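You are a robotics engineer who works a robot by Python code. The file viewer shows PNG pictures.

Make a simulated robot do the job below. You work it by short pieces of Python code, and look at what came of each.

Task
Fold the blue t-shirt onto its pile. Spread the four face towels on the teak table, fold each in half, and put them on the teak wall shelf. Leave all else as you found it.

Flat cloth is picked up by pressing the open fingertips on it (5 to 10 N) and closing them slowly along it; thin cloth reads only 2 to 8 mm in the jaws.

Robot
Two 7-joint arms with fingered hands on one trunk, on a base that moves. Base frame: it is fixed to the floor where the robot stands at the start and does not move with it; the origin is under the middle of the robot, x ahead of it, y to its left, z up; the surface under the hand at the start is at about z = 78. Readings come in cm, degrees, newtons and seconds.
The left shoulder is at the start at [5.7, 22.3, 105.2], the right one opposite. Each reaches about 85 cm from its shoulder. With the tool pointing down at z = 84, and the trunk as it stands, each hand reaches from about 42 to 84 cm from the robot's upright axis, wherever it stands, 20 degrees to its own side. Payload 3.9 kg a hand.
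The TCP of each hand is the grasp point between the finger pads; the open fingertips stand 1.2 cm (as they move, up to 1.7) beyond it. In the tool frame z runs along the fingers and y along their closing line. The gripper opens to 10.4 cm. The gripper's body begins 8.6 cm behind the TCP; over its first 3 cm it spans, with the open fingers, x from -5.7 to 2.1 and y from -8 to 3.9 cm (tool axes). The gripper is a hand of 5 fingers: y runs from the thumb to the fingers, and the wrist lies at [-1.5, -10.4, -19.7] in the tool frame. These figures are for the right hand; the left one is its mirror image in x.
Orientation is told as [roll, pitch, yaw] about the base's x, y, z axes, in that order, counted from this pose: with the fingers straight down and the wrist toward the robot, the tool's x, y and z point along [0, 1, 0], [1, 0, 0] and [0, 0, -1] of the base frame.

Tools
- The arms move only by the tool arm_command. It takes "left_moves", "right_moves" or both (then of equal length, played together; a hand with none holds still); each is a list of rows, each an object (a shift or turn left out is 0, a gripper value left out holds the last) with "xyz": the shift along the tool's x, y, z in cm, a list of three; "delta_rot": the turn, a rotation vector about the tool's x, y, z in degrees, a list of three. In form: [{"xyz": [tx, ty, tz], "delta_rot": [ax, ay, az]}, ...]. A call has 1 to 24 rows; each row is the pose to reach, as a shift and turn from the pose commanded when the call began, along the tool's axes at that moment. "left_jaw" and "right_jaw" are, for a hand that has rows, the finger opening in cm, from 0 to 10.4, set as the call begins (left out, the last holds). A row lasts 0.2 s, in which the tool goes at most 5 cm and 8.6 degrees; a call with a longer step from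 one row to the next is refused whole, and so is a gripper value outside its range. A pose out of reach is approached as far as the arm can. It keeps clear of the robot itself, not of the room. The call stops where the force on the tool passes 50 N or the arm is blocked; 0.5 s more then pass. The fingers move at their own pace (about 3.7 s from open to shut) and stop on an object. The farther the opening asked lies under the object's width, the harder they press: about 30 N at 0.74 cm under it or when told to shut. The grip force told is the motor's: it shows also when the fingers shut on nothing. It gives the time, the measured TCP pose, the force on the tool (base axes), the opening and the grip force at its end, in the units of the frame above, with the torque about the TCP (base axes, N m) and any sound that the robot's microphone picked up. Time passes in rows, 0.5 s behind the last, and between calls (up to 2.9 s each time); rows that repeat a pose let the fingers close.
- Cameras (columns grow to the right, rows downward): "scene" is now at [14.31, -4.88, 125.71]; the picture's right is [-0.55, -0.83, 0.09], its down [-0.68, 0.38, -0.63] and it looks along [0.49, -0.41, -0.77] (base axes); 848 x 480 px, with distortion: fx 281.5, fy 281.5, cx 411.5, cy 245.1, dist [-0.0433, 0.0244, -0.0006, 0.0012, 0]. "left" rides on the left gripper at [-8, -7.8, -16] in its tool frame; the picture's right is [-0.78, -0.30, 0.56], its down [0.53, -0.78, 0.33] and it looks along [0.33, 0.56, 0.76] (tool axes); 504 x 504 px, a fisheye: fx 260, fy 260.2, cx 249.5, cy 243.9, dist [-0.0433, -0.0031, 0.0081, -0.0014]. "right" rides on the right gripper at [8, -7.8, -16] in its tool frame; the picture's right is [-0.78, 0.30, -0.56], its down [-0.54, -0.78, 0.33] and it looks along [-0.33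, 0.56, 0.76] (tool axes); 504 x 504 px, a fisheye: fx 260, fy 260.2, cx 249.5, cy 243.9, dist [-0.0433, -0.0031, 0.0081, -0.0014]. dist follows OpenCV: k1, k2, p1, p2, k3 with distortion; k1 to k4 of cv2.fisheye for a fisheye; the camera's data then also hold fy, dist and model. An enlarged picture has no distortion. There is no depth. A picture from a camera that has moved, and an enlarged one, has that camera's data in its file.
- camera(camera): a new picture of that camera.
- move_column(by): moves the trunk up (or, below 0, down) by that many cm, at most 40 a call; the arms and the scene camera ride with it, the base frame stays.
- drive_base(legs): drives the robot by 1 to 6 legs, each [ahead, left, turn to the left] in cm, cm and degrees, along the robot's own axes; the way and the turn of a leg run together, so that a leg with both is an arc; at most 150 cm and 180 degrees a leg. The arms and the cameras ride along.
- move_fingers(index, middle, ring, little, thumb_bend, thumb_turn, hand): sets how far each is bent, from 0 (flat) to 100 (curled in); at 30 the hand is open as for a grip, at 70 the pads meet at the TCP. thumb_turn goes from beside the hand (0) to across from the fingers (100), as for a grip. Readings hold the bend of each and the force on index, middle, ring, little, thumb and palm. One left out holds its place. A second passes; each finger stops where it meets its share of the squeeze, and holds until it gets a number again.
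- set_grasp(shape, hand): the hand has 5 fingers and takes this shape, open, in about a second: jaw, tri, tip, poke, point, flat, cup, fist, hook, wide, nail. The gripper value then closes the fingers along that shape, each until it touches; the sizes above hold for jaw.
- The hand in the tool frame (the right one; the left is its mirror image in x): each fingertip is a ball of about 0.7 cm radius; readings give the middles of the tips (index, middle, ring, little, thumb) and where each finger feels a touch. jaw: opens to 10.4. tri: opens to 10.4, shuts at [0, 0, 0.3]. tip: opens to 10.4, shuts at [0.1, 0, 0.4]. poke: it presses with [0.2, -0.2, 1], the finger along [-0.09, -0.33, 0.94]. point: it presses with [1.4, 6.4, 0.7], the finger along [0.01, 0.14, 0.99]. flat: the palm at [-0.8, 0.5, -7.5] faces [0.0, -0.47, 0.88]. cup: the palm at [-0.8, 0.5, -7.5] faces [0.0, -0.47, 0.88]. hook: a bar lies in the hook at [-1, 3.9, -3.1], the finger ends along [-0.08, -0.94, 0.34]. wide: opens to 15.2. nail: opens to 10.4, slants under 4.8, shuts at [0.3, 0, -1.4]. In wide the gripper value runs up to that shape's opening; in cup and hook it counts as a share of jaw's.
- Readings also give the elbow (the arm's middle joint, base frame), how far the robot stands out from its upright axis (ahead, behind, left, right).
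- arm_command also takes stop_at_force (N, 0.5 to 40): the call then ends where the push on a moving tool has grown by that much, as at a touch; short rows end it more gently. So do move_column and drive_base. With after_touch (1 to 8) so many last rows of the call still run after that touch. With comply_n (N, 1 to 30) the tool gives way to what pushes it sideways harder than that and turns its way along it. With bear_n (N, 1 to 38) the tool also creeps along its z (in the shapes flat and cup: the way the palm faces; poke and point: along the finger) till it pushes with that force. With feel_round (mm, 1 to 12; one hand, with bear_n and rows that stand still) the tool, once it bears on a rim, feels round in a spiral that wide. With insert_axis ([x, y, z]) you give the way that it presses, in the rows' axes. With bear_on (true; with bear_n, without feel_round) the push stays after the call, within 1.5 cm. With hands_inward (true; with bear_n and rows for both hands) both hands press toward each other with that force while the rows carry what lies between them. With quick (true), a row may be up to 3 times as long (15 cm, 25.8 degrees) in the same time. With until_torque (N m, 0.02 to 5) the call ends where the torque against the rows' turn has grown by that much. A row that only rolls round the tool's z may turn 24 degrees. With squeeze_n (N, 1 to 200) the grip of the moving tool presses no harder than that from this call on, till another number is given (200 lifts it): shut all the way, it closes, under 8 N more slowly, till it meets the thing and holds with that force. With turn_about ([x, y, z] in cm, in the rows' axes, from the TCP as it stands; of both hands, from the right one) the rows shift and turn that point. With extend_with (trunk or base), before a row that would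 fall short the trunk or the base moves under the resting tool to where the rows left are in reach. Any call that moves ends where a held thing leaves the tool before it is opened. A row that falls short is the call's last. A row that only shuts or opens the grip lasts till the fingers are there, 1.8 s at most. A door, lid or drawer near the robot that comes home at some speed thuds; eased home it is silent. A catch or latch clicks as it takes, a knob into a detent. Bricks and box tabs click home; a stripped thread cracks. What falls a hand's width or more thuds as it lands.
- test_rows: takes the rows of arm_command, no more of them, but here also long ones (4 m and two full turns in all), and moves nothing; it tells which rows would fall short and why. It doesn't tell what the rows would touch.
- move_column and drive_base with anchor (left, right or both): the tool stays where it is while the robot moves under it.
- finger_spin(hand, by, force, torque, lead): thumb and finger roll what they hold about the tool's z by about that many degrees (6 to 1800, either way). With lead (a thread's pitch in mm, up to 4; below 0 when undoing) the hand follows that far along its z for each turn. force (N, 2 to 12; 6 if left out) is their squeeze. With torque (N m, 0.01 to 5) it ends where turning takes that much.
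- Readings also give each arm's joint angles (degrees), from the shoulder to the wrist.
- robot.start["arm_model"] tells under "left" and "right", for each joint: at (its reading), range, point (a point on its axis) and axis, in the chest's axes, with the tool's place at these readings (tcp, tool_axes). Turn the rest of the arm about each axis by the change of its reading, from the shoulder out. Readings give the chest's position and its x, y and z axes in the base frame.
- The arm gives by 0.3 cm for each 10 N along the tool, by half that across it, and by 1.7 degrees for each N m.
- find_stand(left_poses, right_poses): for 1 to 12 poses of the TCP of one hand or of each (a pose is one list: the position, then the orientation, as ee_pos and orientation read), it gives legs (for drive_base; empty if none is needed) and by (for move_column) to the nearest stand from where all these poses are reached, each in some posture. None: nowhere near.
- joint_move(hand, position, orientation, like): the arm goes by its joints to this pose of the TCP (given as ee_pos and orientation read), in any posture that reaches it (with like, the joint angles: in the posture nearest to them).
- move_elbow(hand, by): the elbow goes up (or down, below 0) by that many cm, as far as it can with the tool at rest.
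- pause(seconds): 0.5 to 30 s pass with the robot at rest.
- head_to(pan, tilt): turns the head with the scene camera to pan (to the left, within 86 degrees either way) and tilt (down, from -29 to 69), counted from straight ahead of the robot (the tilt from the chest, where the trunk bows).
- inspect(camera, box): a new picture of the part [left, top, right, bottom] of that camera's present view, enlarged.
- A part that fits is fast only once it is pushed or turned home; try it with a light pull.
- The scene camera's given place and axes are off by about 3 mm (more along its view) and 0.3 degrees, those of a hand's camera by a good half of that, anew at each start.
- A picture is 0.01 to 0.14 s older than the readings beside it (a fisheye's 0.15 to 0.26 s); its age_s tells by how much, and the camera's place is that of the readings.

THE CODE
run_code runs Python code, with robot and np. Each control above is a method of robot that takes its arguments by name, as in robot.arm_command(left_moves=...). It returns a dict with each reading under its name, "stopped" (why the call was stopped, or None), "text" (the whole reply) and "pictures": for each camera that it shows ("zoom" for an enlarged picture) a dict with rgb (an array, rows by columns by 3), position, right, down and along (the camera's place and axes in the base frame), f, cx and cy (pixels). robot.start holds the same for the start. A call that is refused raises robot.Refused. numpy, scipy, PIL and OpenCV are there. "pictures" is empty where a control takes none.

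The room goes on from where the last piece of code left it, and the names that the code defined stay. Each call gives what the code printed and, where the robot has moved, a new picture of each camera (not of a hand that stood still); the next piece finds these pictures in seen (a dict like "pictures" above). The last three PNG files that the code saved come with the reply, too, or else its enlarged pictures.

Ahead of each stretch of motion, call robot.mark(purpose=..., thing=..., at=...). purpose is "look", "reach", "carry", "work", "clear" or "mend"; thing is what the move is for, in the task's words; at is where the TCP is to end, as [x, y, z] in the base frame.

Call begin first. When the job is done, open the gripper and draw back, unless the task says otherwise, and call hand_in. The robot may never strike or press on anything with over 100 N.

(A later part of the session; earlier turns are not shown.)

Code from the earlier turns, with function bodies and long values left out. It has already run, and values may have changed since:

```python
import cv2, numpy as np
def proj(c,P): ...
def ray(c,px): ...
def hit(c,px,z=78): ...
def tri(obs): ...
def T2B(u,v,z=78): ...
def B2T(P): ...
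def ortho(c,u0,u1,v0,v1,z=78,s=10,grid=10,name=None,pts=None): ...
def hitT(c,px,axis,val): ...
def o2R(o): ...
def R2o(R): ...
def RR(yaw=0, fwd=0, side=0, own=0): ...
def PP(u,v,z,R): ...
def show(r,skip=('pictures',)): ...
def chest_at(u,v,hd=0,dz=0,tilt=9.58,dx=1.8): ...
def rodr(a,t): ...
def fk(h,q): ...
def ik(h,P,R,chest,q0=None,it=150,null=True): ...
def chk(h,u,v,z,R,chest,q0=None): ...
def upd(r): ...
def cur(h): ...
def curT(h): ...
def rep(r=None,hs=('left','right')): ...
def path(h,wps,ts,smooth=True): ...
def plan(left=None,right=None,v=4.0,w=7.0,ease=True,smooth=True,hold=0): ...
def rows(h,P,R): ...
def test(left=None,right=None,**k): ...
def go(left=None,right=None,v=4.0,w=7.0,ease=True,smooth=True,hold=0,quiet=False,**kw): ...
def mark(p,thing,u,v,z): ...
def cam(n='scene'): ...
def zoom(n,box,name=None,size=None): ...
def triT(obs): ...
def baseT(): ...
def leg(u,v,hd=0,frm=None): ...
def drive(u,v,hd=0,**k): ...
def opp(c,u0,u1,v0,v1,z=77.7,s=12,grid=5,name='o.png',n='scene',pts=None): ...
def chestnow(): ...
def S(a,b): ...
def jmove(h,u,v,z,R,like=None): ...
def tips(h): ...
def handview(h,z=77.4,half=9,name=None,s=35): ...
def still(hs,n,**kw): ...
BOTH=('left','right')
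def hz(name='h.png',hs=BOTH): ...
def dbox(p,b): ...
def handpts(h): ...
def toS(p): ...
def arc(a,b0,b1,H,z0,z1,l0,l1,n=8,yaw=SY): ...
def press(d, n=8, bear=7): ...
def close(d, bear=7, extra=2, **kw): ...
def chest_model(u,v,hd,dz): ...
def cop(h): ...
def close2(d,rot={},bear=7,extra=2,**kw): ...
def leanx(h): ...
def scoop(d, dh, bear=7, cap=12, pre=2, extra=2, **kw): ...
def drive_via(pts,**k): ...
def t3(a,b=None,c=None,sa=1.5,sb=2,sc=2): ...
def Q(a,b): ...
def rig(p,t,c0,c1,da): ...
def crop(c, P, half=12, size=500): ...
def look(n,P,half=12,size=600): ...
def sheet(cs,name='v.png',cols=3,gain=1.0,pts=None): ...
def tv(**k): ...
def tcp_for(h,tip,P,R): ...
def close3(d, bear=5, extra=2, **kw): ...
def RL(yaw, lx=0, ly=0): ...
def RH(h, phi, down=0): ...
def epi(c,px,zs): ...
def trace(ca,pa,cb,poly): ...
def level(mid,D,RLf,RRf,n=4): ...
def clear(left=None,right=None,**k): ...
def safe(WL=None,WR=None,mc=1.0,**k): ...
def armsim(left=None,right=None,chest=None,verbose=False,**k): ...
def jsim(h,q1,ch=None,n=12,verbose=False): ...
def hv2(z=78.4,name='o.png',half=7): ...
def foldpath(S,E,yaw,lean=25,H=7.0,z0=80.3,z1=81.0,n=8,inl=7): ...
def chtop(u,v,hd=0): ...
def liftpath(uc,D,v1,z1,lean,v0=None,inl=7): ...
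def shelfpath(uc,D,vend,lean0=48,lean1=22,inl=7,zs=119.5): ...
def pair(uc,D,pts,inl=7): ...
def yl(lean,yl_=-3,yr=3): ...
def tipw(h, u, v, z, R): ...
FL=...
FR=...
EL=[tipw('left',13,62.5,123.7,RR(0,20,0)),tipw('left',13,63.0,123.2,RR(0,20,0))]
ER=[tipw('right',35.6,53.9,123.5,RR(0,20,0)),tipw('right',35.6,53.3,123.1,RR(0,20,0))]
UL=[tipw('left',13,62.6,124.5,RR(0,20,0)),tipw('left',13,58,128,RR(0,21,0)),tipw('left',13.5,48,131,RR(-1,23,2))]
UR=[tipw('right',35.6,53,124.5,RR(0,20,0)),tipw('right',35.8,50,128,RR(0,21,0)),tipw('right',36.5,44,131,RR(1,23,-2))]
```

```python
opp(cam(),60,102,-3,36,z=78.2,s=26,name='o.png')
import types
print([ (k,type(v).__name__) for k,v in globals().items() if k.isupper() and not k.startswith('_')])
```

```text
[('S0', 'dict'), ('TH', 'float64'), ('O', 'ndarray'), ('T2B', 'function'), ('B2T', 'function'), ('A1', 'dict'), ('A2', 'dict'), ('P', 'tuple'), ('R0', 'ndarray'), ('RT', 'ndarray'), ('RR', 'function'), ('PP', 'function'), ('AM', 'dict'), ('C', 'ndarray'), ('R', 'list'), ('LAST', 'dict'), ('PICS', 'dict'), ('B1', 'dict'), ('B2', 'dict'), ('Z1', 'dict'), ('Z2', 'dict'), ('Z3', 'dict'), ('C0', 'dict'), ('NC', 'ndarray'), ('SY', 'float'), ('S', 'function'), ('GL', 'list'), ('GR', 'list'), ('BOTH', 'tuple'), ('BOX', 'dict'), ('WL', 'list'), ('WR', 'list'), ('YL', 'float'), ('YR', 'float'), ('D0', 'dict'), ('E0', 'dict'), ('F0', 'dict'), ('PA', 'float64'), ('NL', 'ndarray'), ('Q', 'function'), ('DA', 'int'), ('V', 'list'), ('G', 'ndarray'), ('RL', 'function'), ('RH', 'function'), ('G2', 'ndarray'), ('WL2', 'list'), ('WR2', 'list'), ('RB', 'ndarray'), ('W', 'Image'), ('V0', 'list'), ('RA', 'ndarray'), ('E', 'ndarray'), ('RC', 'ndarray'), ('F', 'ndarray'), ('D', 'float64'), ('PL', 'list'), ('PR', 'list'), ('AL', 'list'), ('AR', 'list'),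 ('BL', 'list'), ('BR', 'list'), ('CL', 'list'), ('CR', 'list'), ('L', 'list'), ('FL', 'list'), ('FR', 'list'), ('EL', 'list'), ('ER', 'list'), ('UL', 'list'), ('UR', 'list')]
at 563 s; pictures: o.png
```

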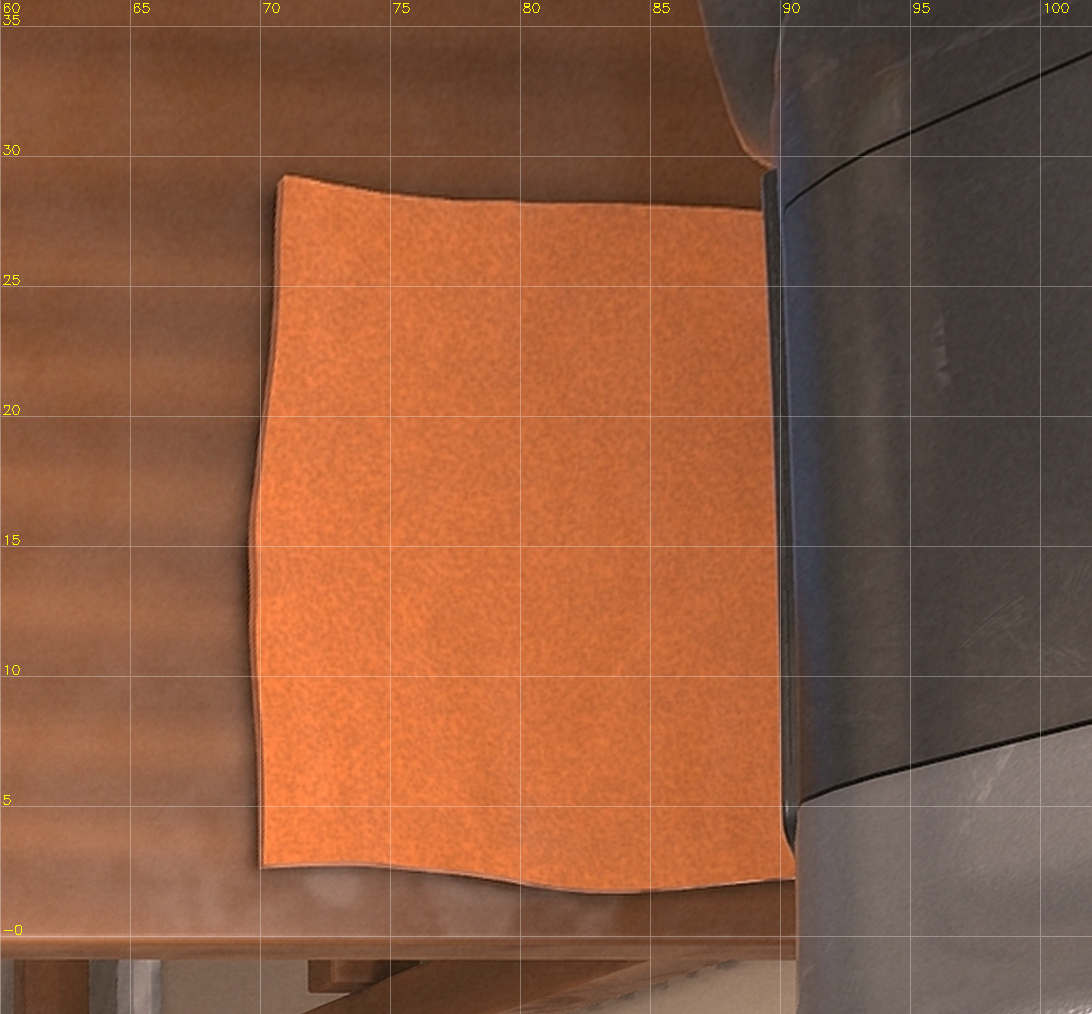

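```python
B1L=[[15,30,126.8,RR(-3,28,5)],[15,23,127.5,RR(-3,33,6)]]
B1R=[[37,28.5,126.6,RR(3,28,-5)],[39,23,127.5,RR(3,33,-6)]]
DL=[[15,19.5,116,RR(-3,27,7)],[15,18,105,RR(-3,20,7)],[15,16,98,RR(-3,15,7)],[15,14,95,RR(-3,12,7)],[15,13,94,RR(-3,10,7)]]
DR=[[46,19.5,116,RR(2,27,-4)],[57,18,102,RR(0,18,0)],[67,16,90,RR(0,8,0)],[72,15.3,84,RR(0,2,0)],[72.6,15.3,81,RR(0,0,0)]]
for uc in (42,46,50):
    ue=uc-13.3+2.6
    SL=[DL[-1]]*3; SR=[[72.6,15.3,79.6,RR(0,0,0)],[(72.6+ue)/2,17.6,79.6,RR(0,0,0)],[ue,19.8,79.6,RR(0,0,0)]]
    GL_=[[uc-16,11,90,RL(-3,6,5)],[uc-10.8,8.3,80.2,RL(-3,6,5)]]; GR_=[[uc+2,12,86,RL(3,6,-5)],[uc+10.8,8.3,80.2,RL(3,6,-5)]]
    arcp=[(12.6,84.6,5),(16,86.3,0),(20,86.6,-7),(24,85.2,-14),(27.2,83,-20),(30.0,81.1,-23)]
    AL_=[[uc-10.8,v,z,RL(-3,l,5)] for v,z,l in arcp]; AR_=[[uc+10.8,v,z,RL(3,l,-5)] for v,z,l in arcp]
    print(uc); print(armsim(B1L+DL+SL+GL_,B1R+DR+SR+GR_,v=4)); print(armsim(B1L+DL+SL+GL_+AL_,B1R+DR+SR+GR_+AR_,v=4))
print(np.round(RL(3,6,-5),3)); print(np.round(RR(3,6,-5),3))
```

```text
42
left arm {} end elb [ -2. -10. 100.] q [ 28.  25. -81. 110. -11. -77.  84.] marg 34
right arm {'sill': (5.7, 19, 0)} end elb [ 79. -23. 106.] q [  2.  52. -48. 119.  -3. -51.  68.] marg 25
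5.7
left arm {} end elb [ 12.   3. 110.] q [ 57.   0. -64.  40.  45. -65.  37.] marg 23
right arm {'sill': (5.7, 20, 0)} end elb [ 66.  -0. 109.] q [ 51.  23. -54.  54.  50. -67.  22.] marg 46
5.7
46
left arm {} end elb [  1.  -9. 100.] q [ 29.  19. -83. 106. -11. -80.  85.] marg 35
right arm {'sill': (5.7, 19, 0)} end elb [ 81. -24. 109.] q [ -1.  58. -44. 118.  -1. -45.  69.] marg 26
5.7
left arm {} end elb [ 16.   3. 111.] q [ 58.  -8. -63.  30.  43. -63.  36.] marg 15
right arm {'sill': (5.7, 19, 0)} end elb [ 68.  -0. 109.] q [ 51.  26. -55.  52.  54. -66.  17.] marg 49
5.7
50
left arm {} end elb [ 5. -8. 99.] q [ 31.  12. -84. 100. -11. -82.  86.] marg 33
right arm {'sill': (5.7, 19, 0)} end elb [ 83. -24. 111.] q [ -4.  63. -41. 116.   1. -38.  70.] marg 28
5.7
left arm {} end elb [ 23.   3. 115.] q [ 63. -21. -59.   7.  43. -55.  30.] marg 2
right arm {'sill': (5.7, 19, 0)} end elb [ 69.  -1. 110.] q [ 52.  29. -55.  50.  58. -64.  12.] marg 48
5.7
[[ 0.332  0.935  0.128]
 [ 0.939 -0.34   0.046]
 [ 0.087  0.105 -0.991]]
[[ 0.341  0.931  0.13 ]
 [ 0.937 -0.348  0.039]
 [ 0.082  0.109 -0.991]]
at 563 s; pictures: none, as the robot has not moved
```

```python
ok=safe(B1L+DL,B1R+DR,v=4)
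if ok:
    r=go(B1L,B1R,v=3.5,quiet=True)
    r=robot.set_grasp(shape='jaw',hand='right'); upd(r)
    r=robot.set_grasp(shape='jaw',hand='left'); upd(r)
    print(r['text'][:200]); print(tips('left')); print(tips('right'))
```

```text
left {}
right {}
N 22 ['every row is in reach']
time_s: 567.0
left_ee_pos: [60.28, -15.15, 127.57]
left_orientation: [-5.3, -32.9, -22.7]
left_ft_force: [0.5, 1.5, -0.5]
left_moment: [-0.15, -0.02, -0.2]
left_gripper_width: 9.78
left_finger_force: 
[[ 15.73168331  28.13574367 130.73267971]
 [ 14.14749083  28.35958124 130.57637568]
 [ 12.30255729  28.42825956 130.84190065]
 [ 10.46912915  27.05013623 132.3129266 ]
 [ 16.03179165  18.79293575 124.42829432]]
[[ 38.395015    27.99095867 130.54647622]
 [ 40.05554873  28.27010272 130.37557764]
 [ 41.7774663   28.12747934 130.63005448]
 [ 43.34321702  26.80998812 131.54762822]
 [ 38.99198219  17.99134319 124.20441658]]
at 567 s; pictures: scene, right, left
```

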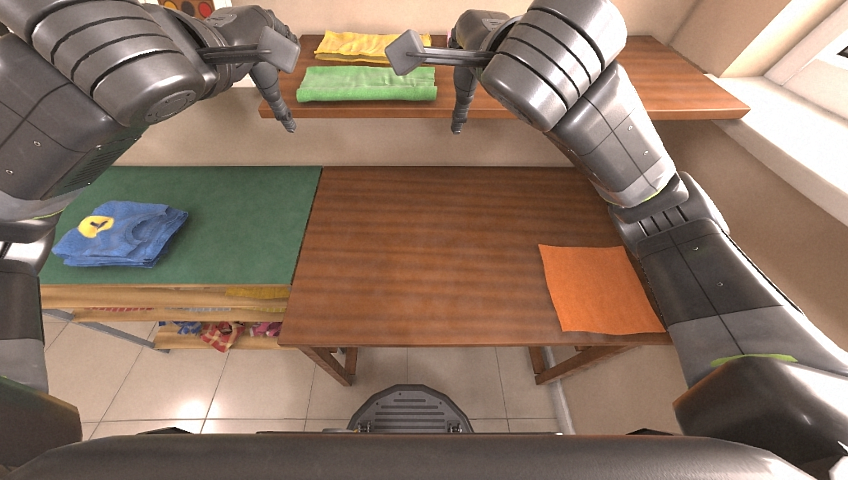

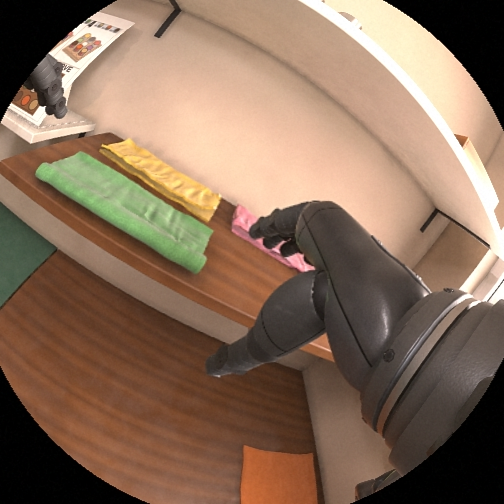

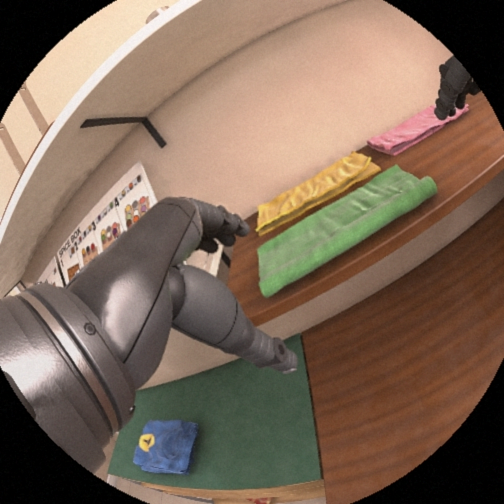

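```python
mark('reach','orange face towel',72.6,15.3,81)
r=go(DL,DR,v=4.3,left_jaw=3.0,right_jaw=10.4)
print(tips('right'))
handview('right',z=78.3,half=16,name='o.png',s=25)
```

```text
| left joints allow a turn about the tool's z of: [50.0, -50.0]
  | right joints allow a turn about the tool's z of: [160.0, -10.0]
  | stops so far: 1
left T [14.83 12.94 94.04] ori [ -7. -10.  -2.] F [0.0, 0.8, -0.3] w 2.94 gf 0.1 ff [0.1, 0.0, 0.1, 0.1, 0.0, 0.1] elb [-17. -13. 113.] q [ 34.  59. -65. 133.  10. -68.  77.]
right T [72.4  15.29 80.88] ori [ 0. -0.  0.] F [-0.1, 0.2, 0.2] w 9.57 gf 0.1 ff [0.1, 0.0, 0.0, 0.0, 0.0, 0.1] elb [ 85. -19. 116.] q [ 20.  70. -55.  98.  31. -32.  51.]
base [ 32.5 -25.8] -0.1 chest [ 32.5 -28.6 127.3] t 572.5
[[71.79145884 21.14575295 80.63449292]
 [73.47037071 21.286035   80.47301265]
 [75.16340128 21.30528764 80.90123785]
 [76.71544133 20.9422876  82.61981361]
 [72.37298059  9.30539409 80.82977341]]
at 574 s; pictures: scene, right, left, o.png
```

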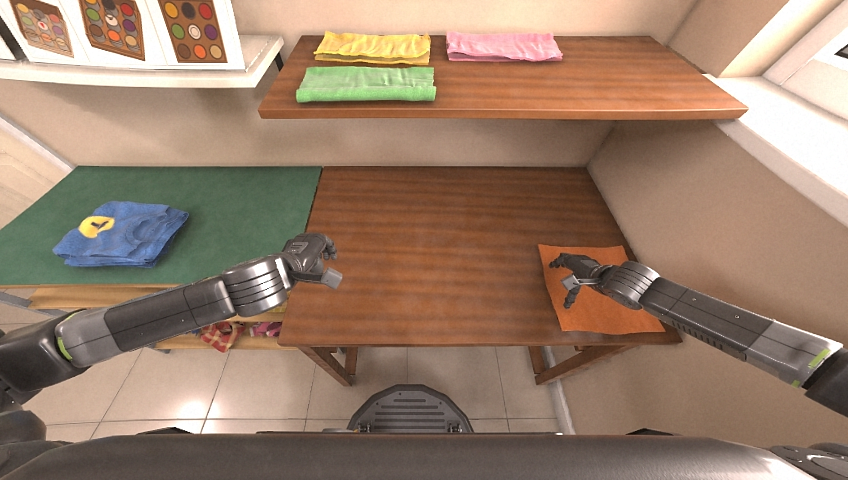

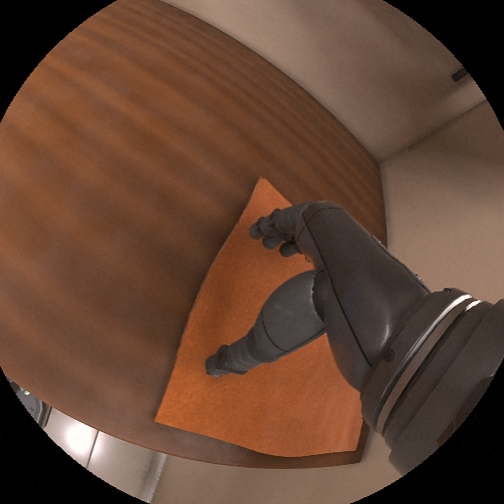

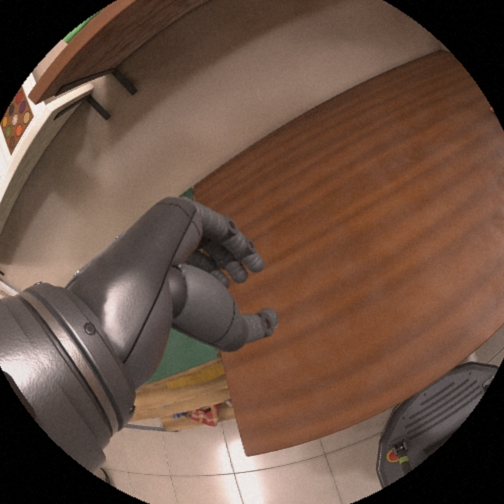

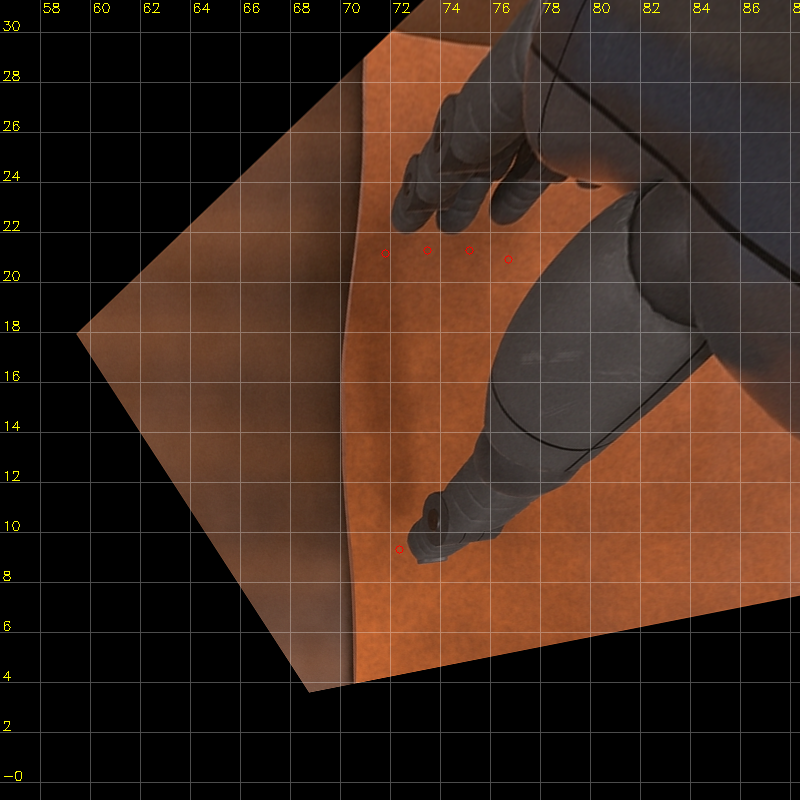

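```python
mark('work','orange face towel',32.3,19.8,79.3)
r=go(None,[[72.7,15.3,79.9,RR(0,1.5,0)]],v=0.6,hold=5,bear_n=5)
print(tips('right'))
z=curT('right')[2]
r=go(None,[[66,16.1,z,RR(0.3,1.5,0)],[59,16.9,z,RR(0.5,1.5,0)]],v=1.6,bear_n=5)
opp(cam(),45,100,-3,38,z=78.2,s=22,name='o.png')
```

```text
| right joints allow a turn about the tool's z of: [170.0, -10.0]
  | stops so far: 1
right T [72.72 15.44 79.31] ori [-0. -1.  0.] F [-0.5, 0.1, 5.1] w 9.36 gf 0.1 ff [0.1, 0.0, 0.0, 0.0, 0.0, 0.0] elb [ 84. -19. 114.] q [ 18.  68. -54.  96.  27. -30.  53.]
base [ 32.5 -25.8] -0.1 chest [ 32.5 -28.7 127.3] t 576.5
[[72.07782429 21.29368038 79.22211857]
 [73.75795438 21.31914688 79.12560768]
 [75.46705873 21.46231506 79.50239036]
 [77.00474189 21.05976516 81.22505808]
 [72.68829454  9.4251036  79.0523794 ]]
  | right joints allow a turn about the tool's z of: [200.0, -40.0]
  | stops so far: 1
right T [59.03 16.88 79.39] ori [-0. -1.  0.] F [-0.7, -1.1, 4.2] w 9.15 gf 0.1 ff [0.0, 0.1, 0.0, 0.0, 0.1, 0.1] elb [ 79. -16. 107.] q [ 20.  51. -53. 103.  14. -52.  58.]
base [ 32.5 -25.8] -0.1 chest [ 32.4 -28.7 127.3] t 579.4
at 581 s; pictures: scene, right, o.png
```

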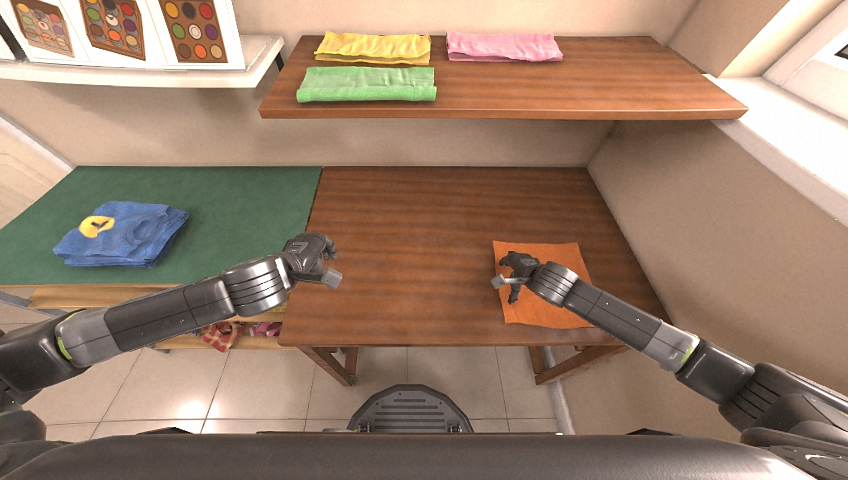

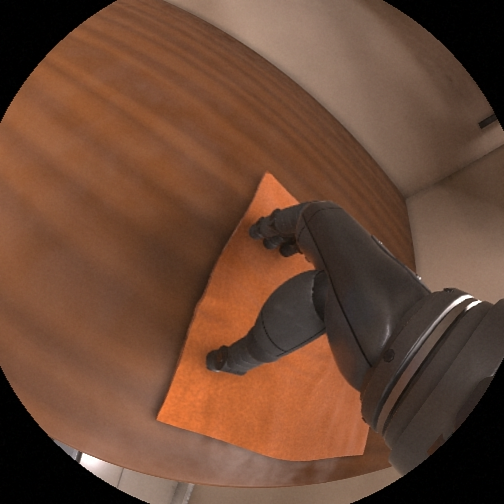

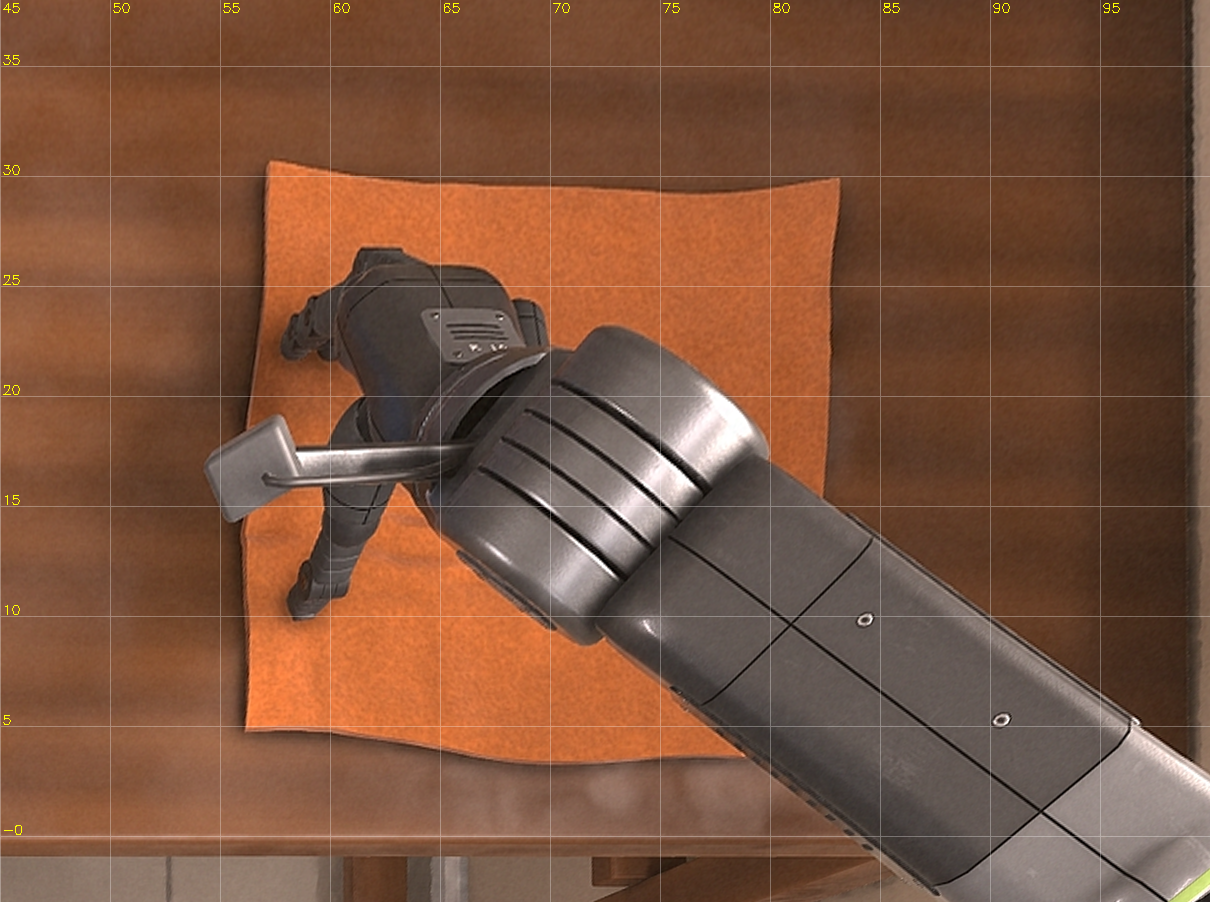

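```python
z=79.35
SR=[[51,18.8,z,RR(1.2,1.5,0)],[43,19.7,z,RR(2.0,1.5,0)],[33,19.3,z,RR(2.3,1.5,0)]]
print(safe(None,SR,v=2.0))
r=go(None,SR,v=2.0,bear_n=4.5)
opp(cam(),20,75,-3,38,z=78.2,s=22,name='o.png')
```

```text
right {}
N 16 ['every row is in reach']
True
  | right joints allow a turn about the tool's z of: [50.0, -150.0]
  | stops so far: 1
right T [32.84 19.27 79.46] ori [ 0. -2.  2.] F [-0.1, -1.4, 4.9] w 9.27 gf 0.1 ff [0.0, 0.1, 0.1, 0.0, 0.0, 0.0] elb [60. -9. 99.] q [ 27.  12. -60.  89.  -3. -71.  60.]
base [ 32.5 -25.8] -0.1 chest [ 32.3 -28.6 127.3] t 586.9
at 588 s; pictures: scene, right, o.png
```

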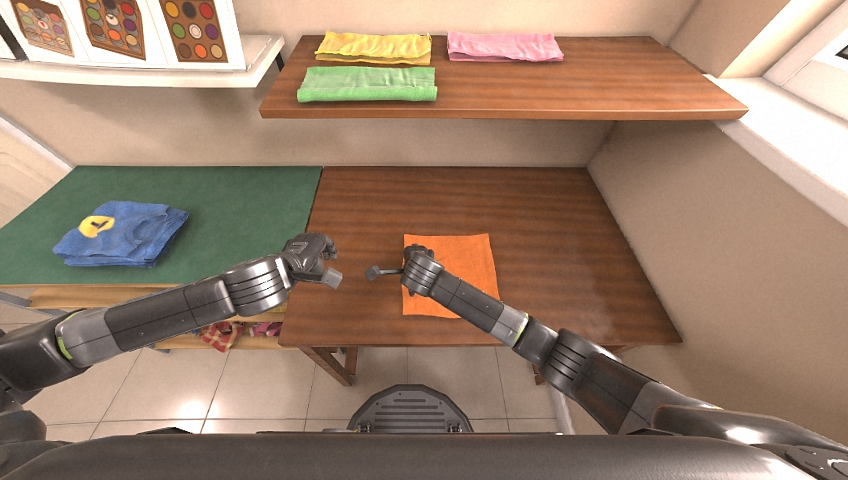

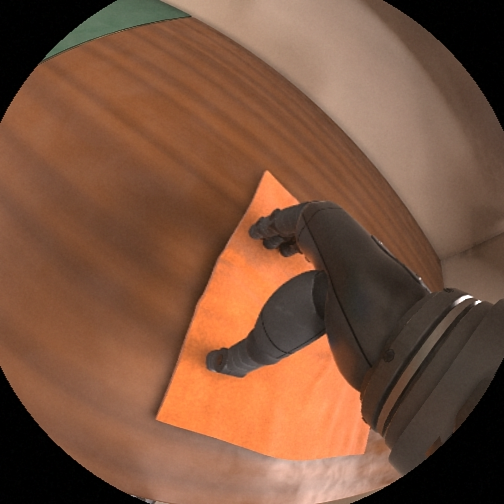

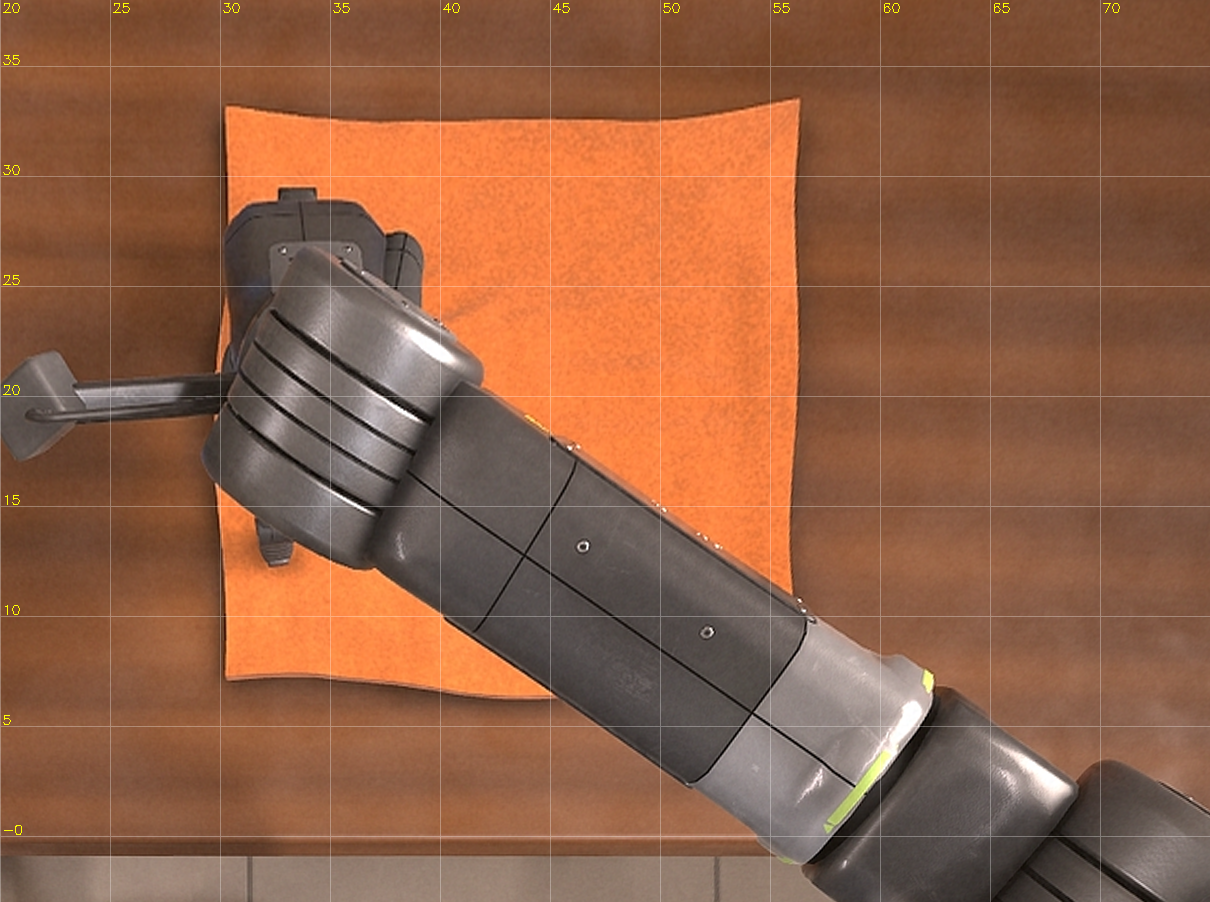

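```python
cr=seen['right']
print(np.round(hitT(cr,(363,454),2,78.3),2),np.round(hitT(cr,(157,420),2,78.3),2))
def thumbw(h,u,v,z,R,op=3.0):
    t=np.array([0,-(op/2+0.75),0.3])
    P=np.array(T2B(u,v,80))-R@t
    q=B2T(P); return [q[0],q[1],z,R]
gl=thumbw('left',32.55,6.3,82.5,RL(-3,6,5)); gr=thumbw('right',53.9,6.2,82.5,RL(3,6,-5))
print(gl[:3],gr[:3])
HL=[[15,12.8,93.7,RR(-3,10,7)],[18,11.5,91,RL(-3,8,6)],[27,9.3,85.5,RL(-3,6,5)],gl]
HR=[[33.2,19.2,82.5,RR(2.3,2,0)],[40,15.5,85.5,RL(3,4,-2)],[49.5,10.3,85,RL(3,6,-5)],gr]
print(armsim(HL,HR,v=3)); ok=safe(HL,HR,v=3)
if ok:
    mark('reach','orange face towel',gr[0],gr[1],79.5)
    r=go(None,[HR[0]],v=2,ease=False,quiet=True) if False else None
    r=go(HL,HR,v=2.8)
    r=None
```

```text
[57.1   8.19 78.3 ] [31.03  8.03 78.3 ]
[np.float64(32.6393649988057), np.float64(8.504779625489945), 82.5] [np.float64(53.810635001194306), np.float64(8.404779625489956), 82.5]
left arm {} end elb [ -1. -10. 100.] q [ 28.  23. -79. 112.  -9. -81.  81.] marg 32
right arm {} end elb [ 81. -22. 108.] q [  3.  55. -47. 122.   0. -52.  68.] marg 22
10.7
left {}
right {}
N 11 ['every row is in reach']
  | left joints allow a turn about the tool's z of: [100.0, -60.0]
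  | right joints allow a turn about the tool's z of: [110.0, -50.0]
  | stops so far: 1
left T [32.8   8.5  82.45] ori [-5. -6. -3.] F [0.3, 0.7, 0.0] w 2.94 gf 0.1 ff [0.1, 0.1, 0.0, 0.0, 0.1, 0.0] elb [ -1. -10. 100.] q [ 28.  23. -79. 112.  -9. -81.  81.]
right T [54.    8.29 82.35] ori [ 5. -6.  3.] F [0.1, -0.1, 0.0] w 9.64 gf 0.0 ff [0.1, 0.0, 0.1, 0.0, 0.0, 0.0] elb [ 81. -22. 108.] q [  3.  55. -47. 122.   1. -52.  67.]
base [ 32.5 -25.8] -0.1 chest [ 32.6 -28.7 127.3] t 593.6
at 594 s; pictures: scene, right, left
```

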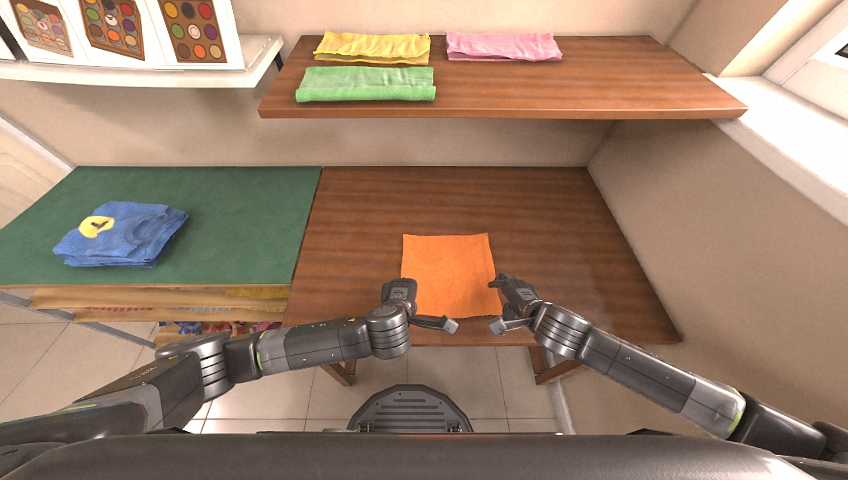

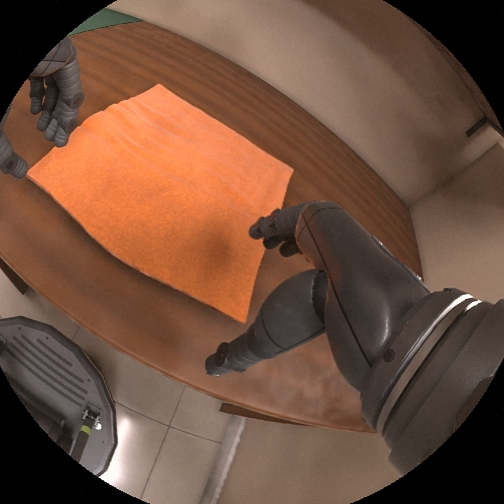

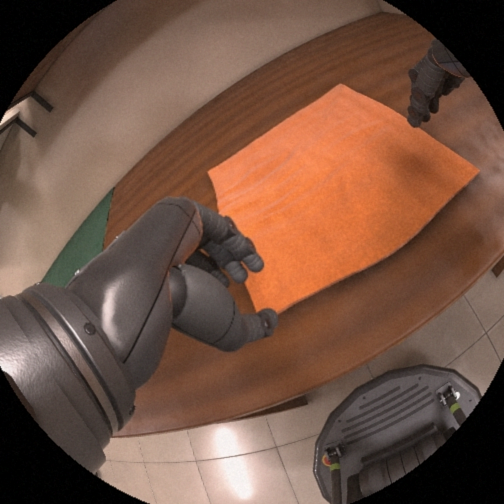

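```python
opp(cam(),22,64,0,38,z=78.2,s=26,name='a.png')
hv2(z=78.4,name='o.png')
print(tips('left')); print(tips('right'))
```

```text
[[33.54103367 10.73313712 82.30617712]
 [31.80989734 10.78566692 82.13037147]
 [30.09581149 10.97003915 82.42331613]
 [28.50055426 11.17237405 83.55659234]
 [32.68280636  6.24711081 81.90379187]]
[[53.01967316 14.08210501 82.75000627]
 [54.71860292 14.21646914 82.38588549]
 [56.40459659 14.45053468 82.72872461]
 [58.12192258 14.03322536 84.26844679]
 [54.3769043   2.4651979  81.6227562 ]]
at 599 s; pictures: a.png, o.png
```

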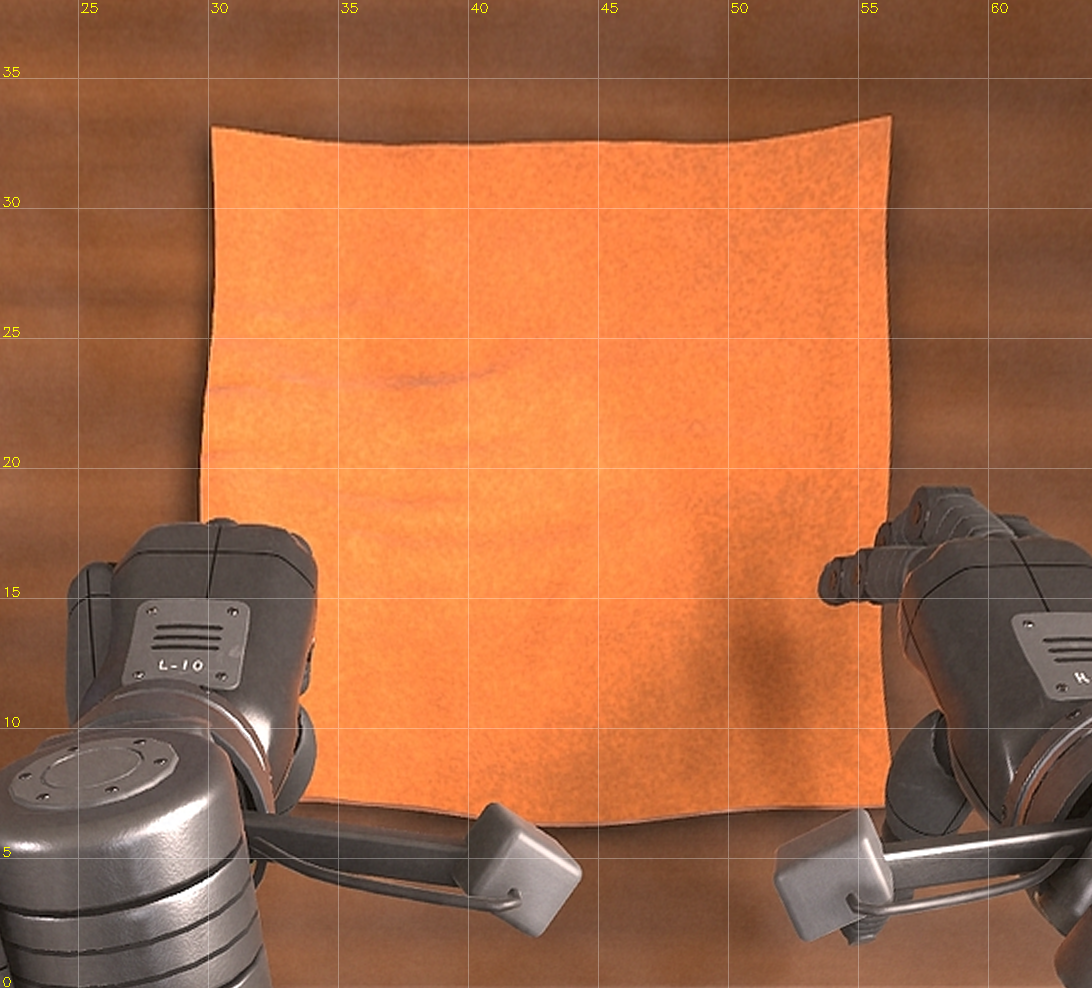

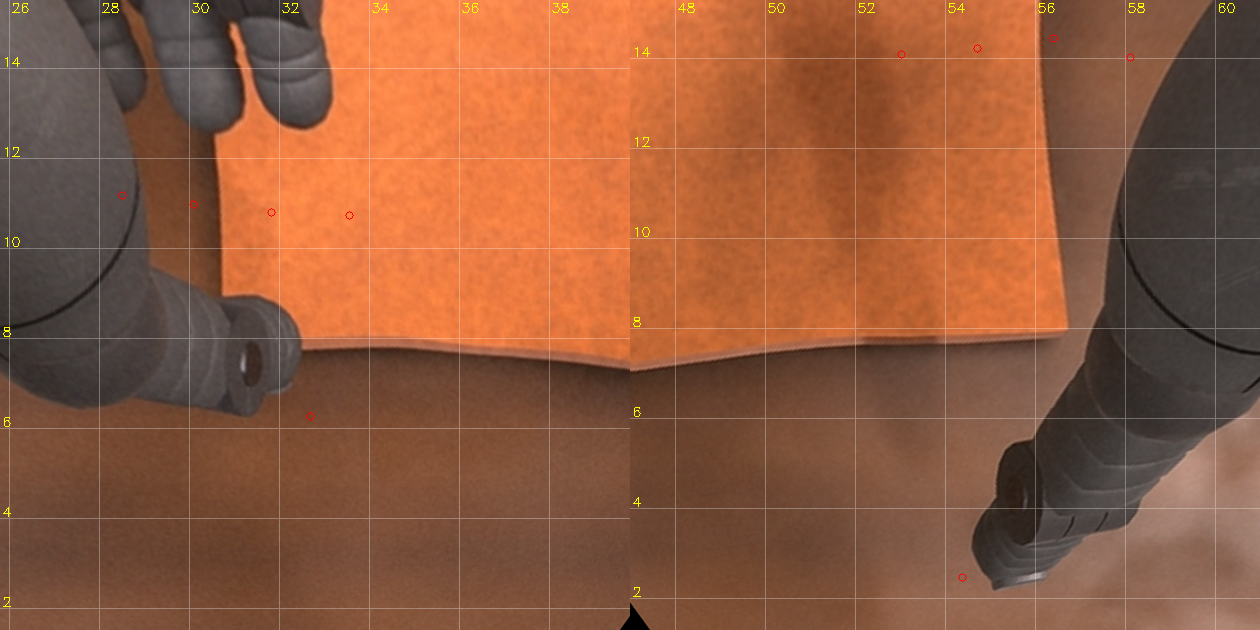

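```python
gl=thumbw('left',33.0,6.95,80.2,RL(-3,6,5)); gr=thumbw('right',54.2,6.95,80.2,RL(3,6,-5))
gl0=list(gl); gl0[2]=81.6; gr0=list(gr); gr0[2]=81.6
mark('reach','orange face towel',gr[0],gr[1],79.5)
r=go([gl0,gl],[gr0,gr],v=0.3,right_jaw=3.0,left_jaw=3.0,quiet=True)
print(r['right_gripper_width'],curT('left'),curT('right'))
r=press({'left':[0,0],'right':[0,0]},7,7)
print(tips('left')); print(tips('right'))
hv2(z=78.4,name='o.png')
```

```text
2.94 [33.08836798  9.16742082 80.18      ] [54.1188989  9.2731053 80.16     ]
  | left joints allow a turn about the tool's z of: [100.0, -70.0]
  | right joints allow a turn about the tool's z of: [120.0, -50.0]
  | stops so far: 1
left T [33.23  9.22 79.46] ori [-5. -6. -3.] F [-0.7, 2.7, 8.2] w 2.85 gf 0.0 ff [0.0, 0.0, 0.0, 0.1, 8.1, 0.0] elb [ -0. -10. 100.] q [ 28.  22. -80. 106. -10. -76.  83.]
right T [54.02  9.27 79.57] ori [ 5. -6.  3.] F [-1.6, -1.4, 7.6] w 2.92 gf 0.2 ff [0.1, 0.0, 0.1, 0.0, 6.4, 0.1] elb [ 80. -22. 106.] q [  3.  52. -48. 116.  -2. -49.  67.]
base [ 32.5 -25.8] -0.1 chest [ 32.5 -28.8 127.3] t 604.3
[[33.97615543 11.44948352 79.31332456]
 [32.25202041 11.44955364 79.25120824]
 [30.53078735 11.68720699 79.42434877]
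 [28.93370013 11.89189479 80.554621  ]
 [33.06010209  7.0249979  78.92839175]]
[[53.28942396 11.47215165 79.49121393]
 [54.91478991 11.50843545 79.35904351]
 [56.63015051 11.75889736 79.61459554]
 [58.3063299  11.82510547 80.71247492]
 [54.1515162   7.07787086 79.08699447]]
at 604 s; pictures: scene, right, left, o.png
```

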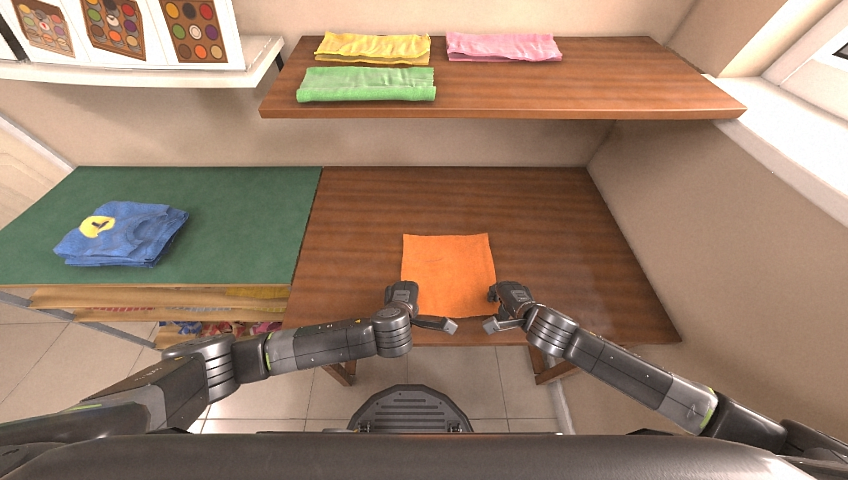

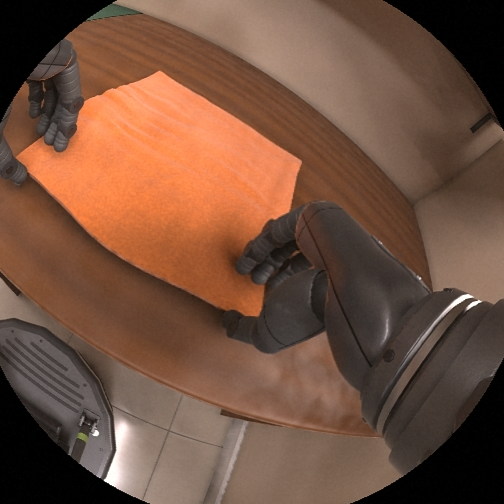

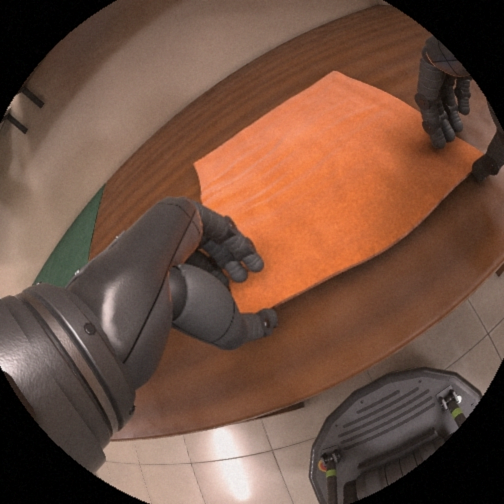

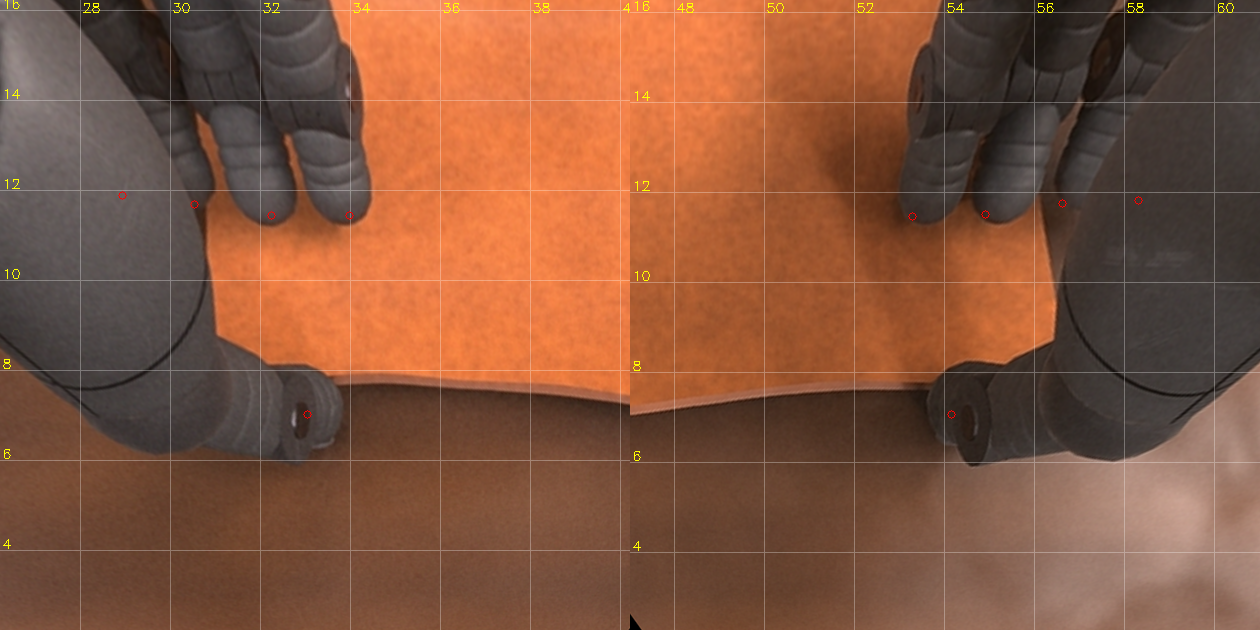

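```python
r=close({'left':1,'right':1})
print(tips('left')); print(tips('right'))
hz('h.png')
```

```text
| left joints allow a turn about the tool's z of: [90.0, -70.0]
  | right joints allow a turn about the tool's z of: [120.0, -50.0]
  | stops so far: 1
left T [33.39 10.76 79.38] ori [-5. -6. -3.] F [-0.5, 0.3, 4.6] w 0.0 gf 29.8 ff [0.0, 0.1, 0.1, 0.1, 0.0, 0.1] elb [  0.  -9. 100.] q [ 29.  21. -79. 103.  -9. -74.  82.]
right T [53.92 10.73 79.52] ori [ 5. -6.  3.] F [-1.0, 0.3, 5.6] w 0.0 gf 29.2 ff [0.0, 0.0, 0.0, 0.0, 0.4, 0.1] elb [ 79. -21. 106.] q [  5.  50. -48. 114.  -0. -49.  66.]
base [ 32.5 -25.8] -0.1 chest [ 32.6 -28.8 127.3] t 606.4
[[34.04621189 11.32213717 79.02504784]
 [32.30503924 11.17195543 79.05915419]
 [30.60135287 10.91131782 79.16602234]
 [28.9851399  10.98599243 80.22473823]
 [33.37725679  9.81897488 78.88683715]]
[[53.26852362 11.19592108 79.23605343]
 [54.868021   11.06152076 79.15577463]
 [56.72779037 10.85025195 79.24534791]
 [58.30630756 11.01701236 80.4215173 ]
 [53.92415116  9.60290009 78.99410996]]
at 606 s; pictures: scene, right, left, h.png
```

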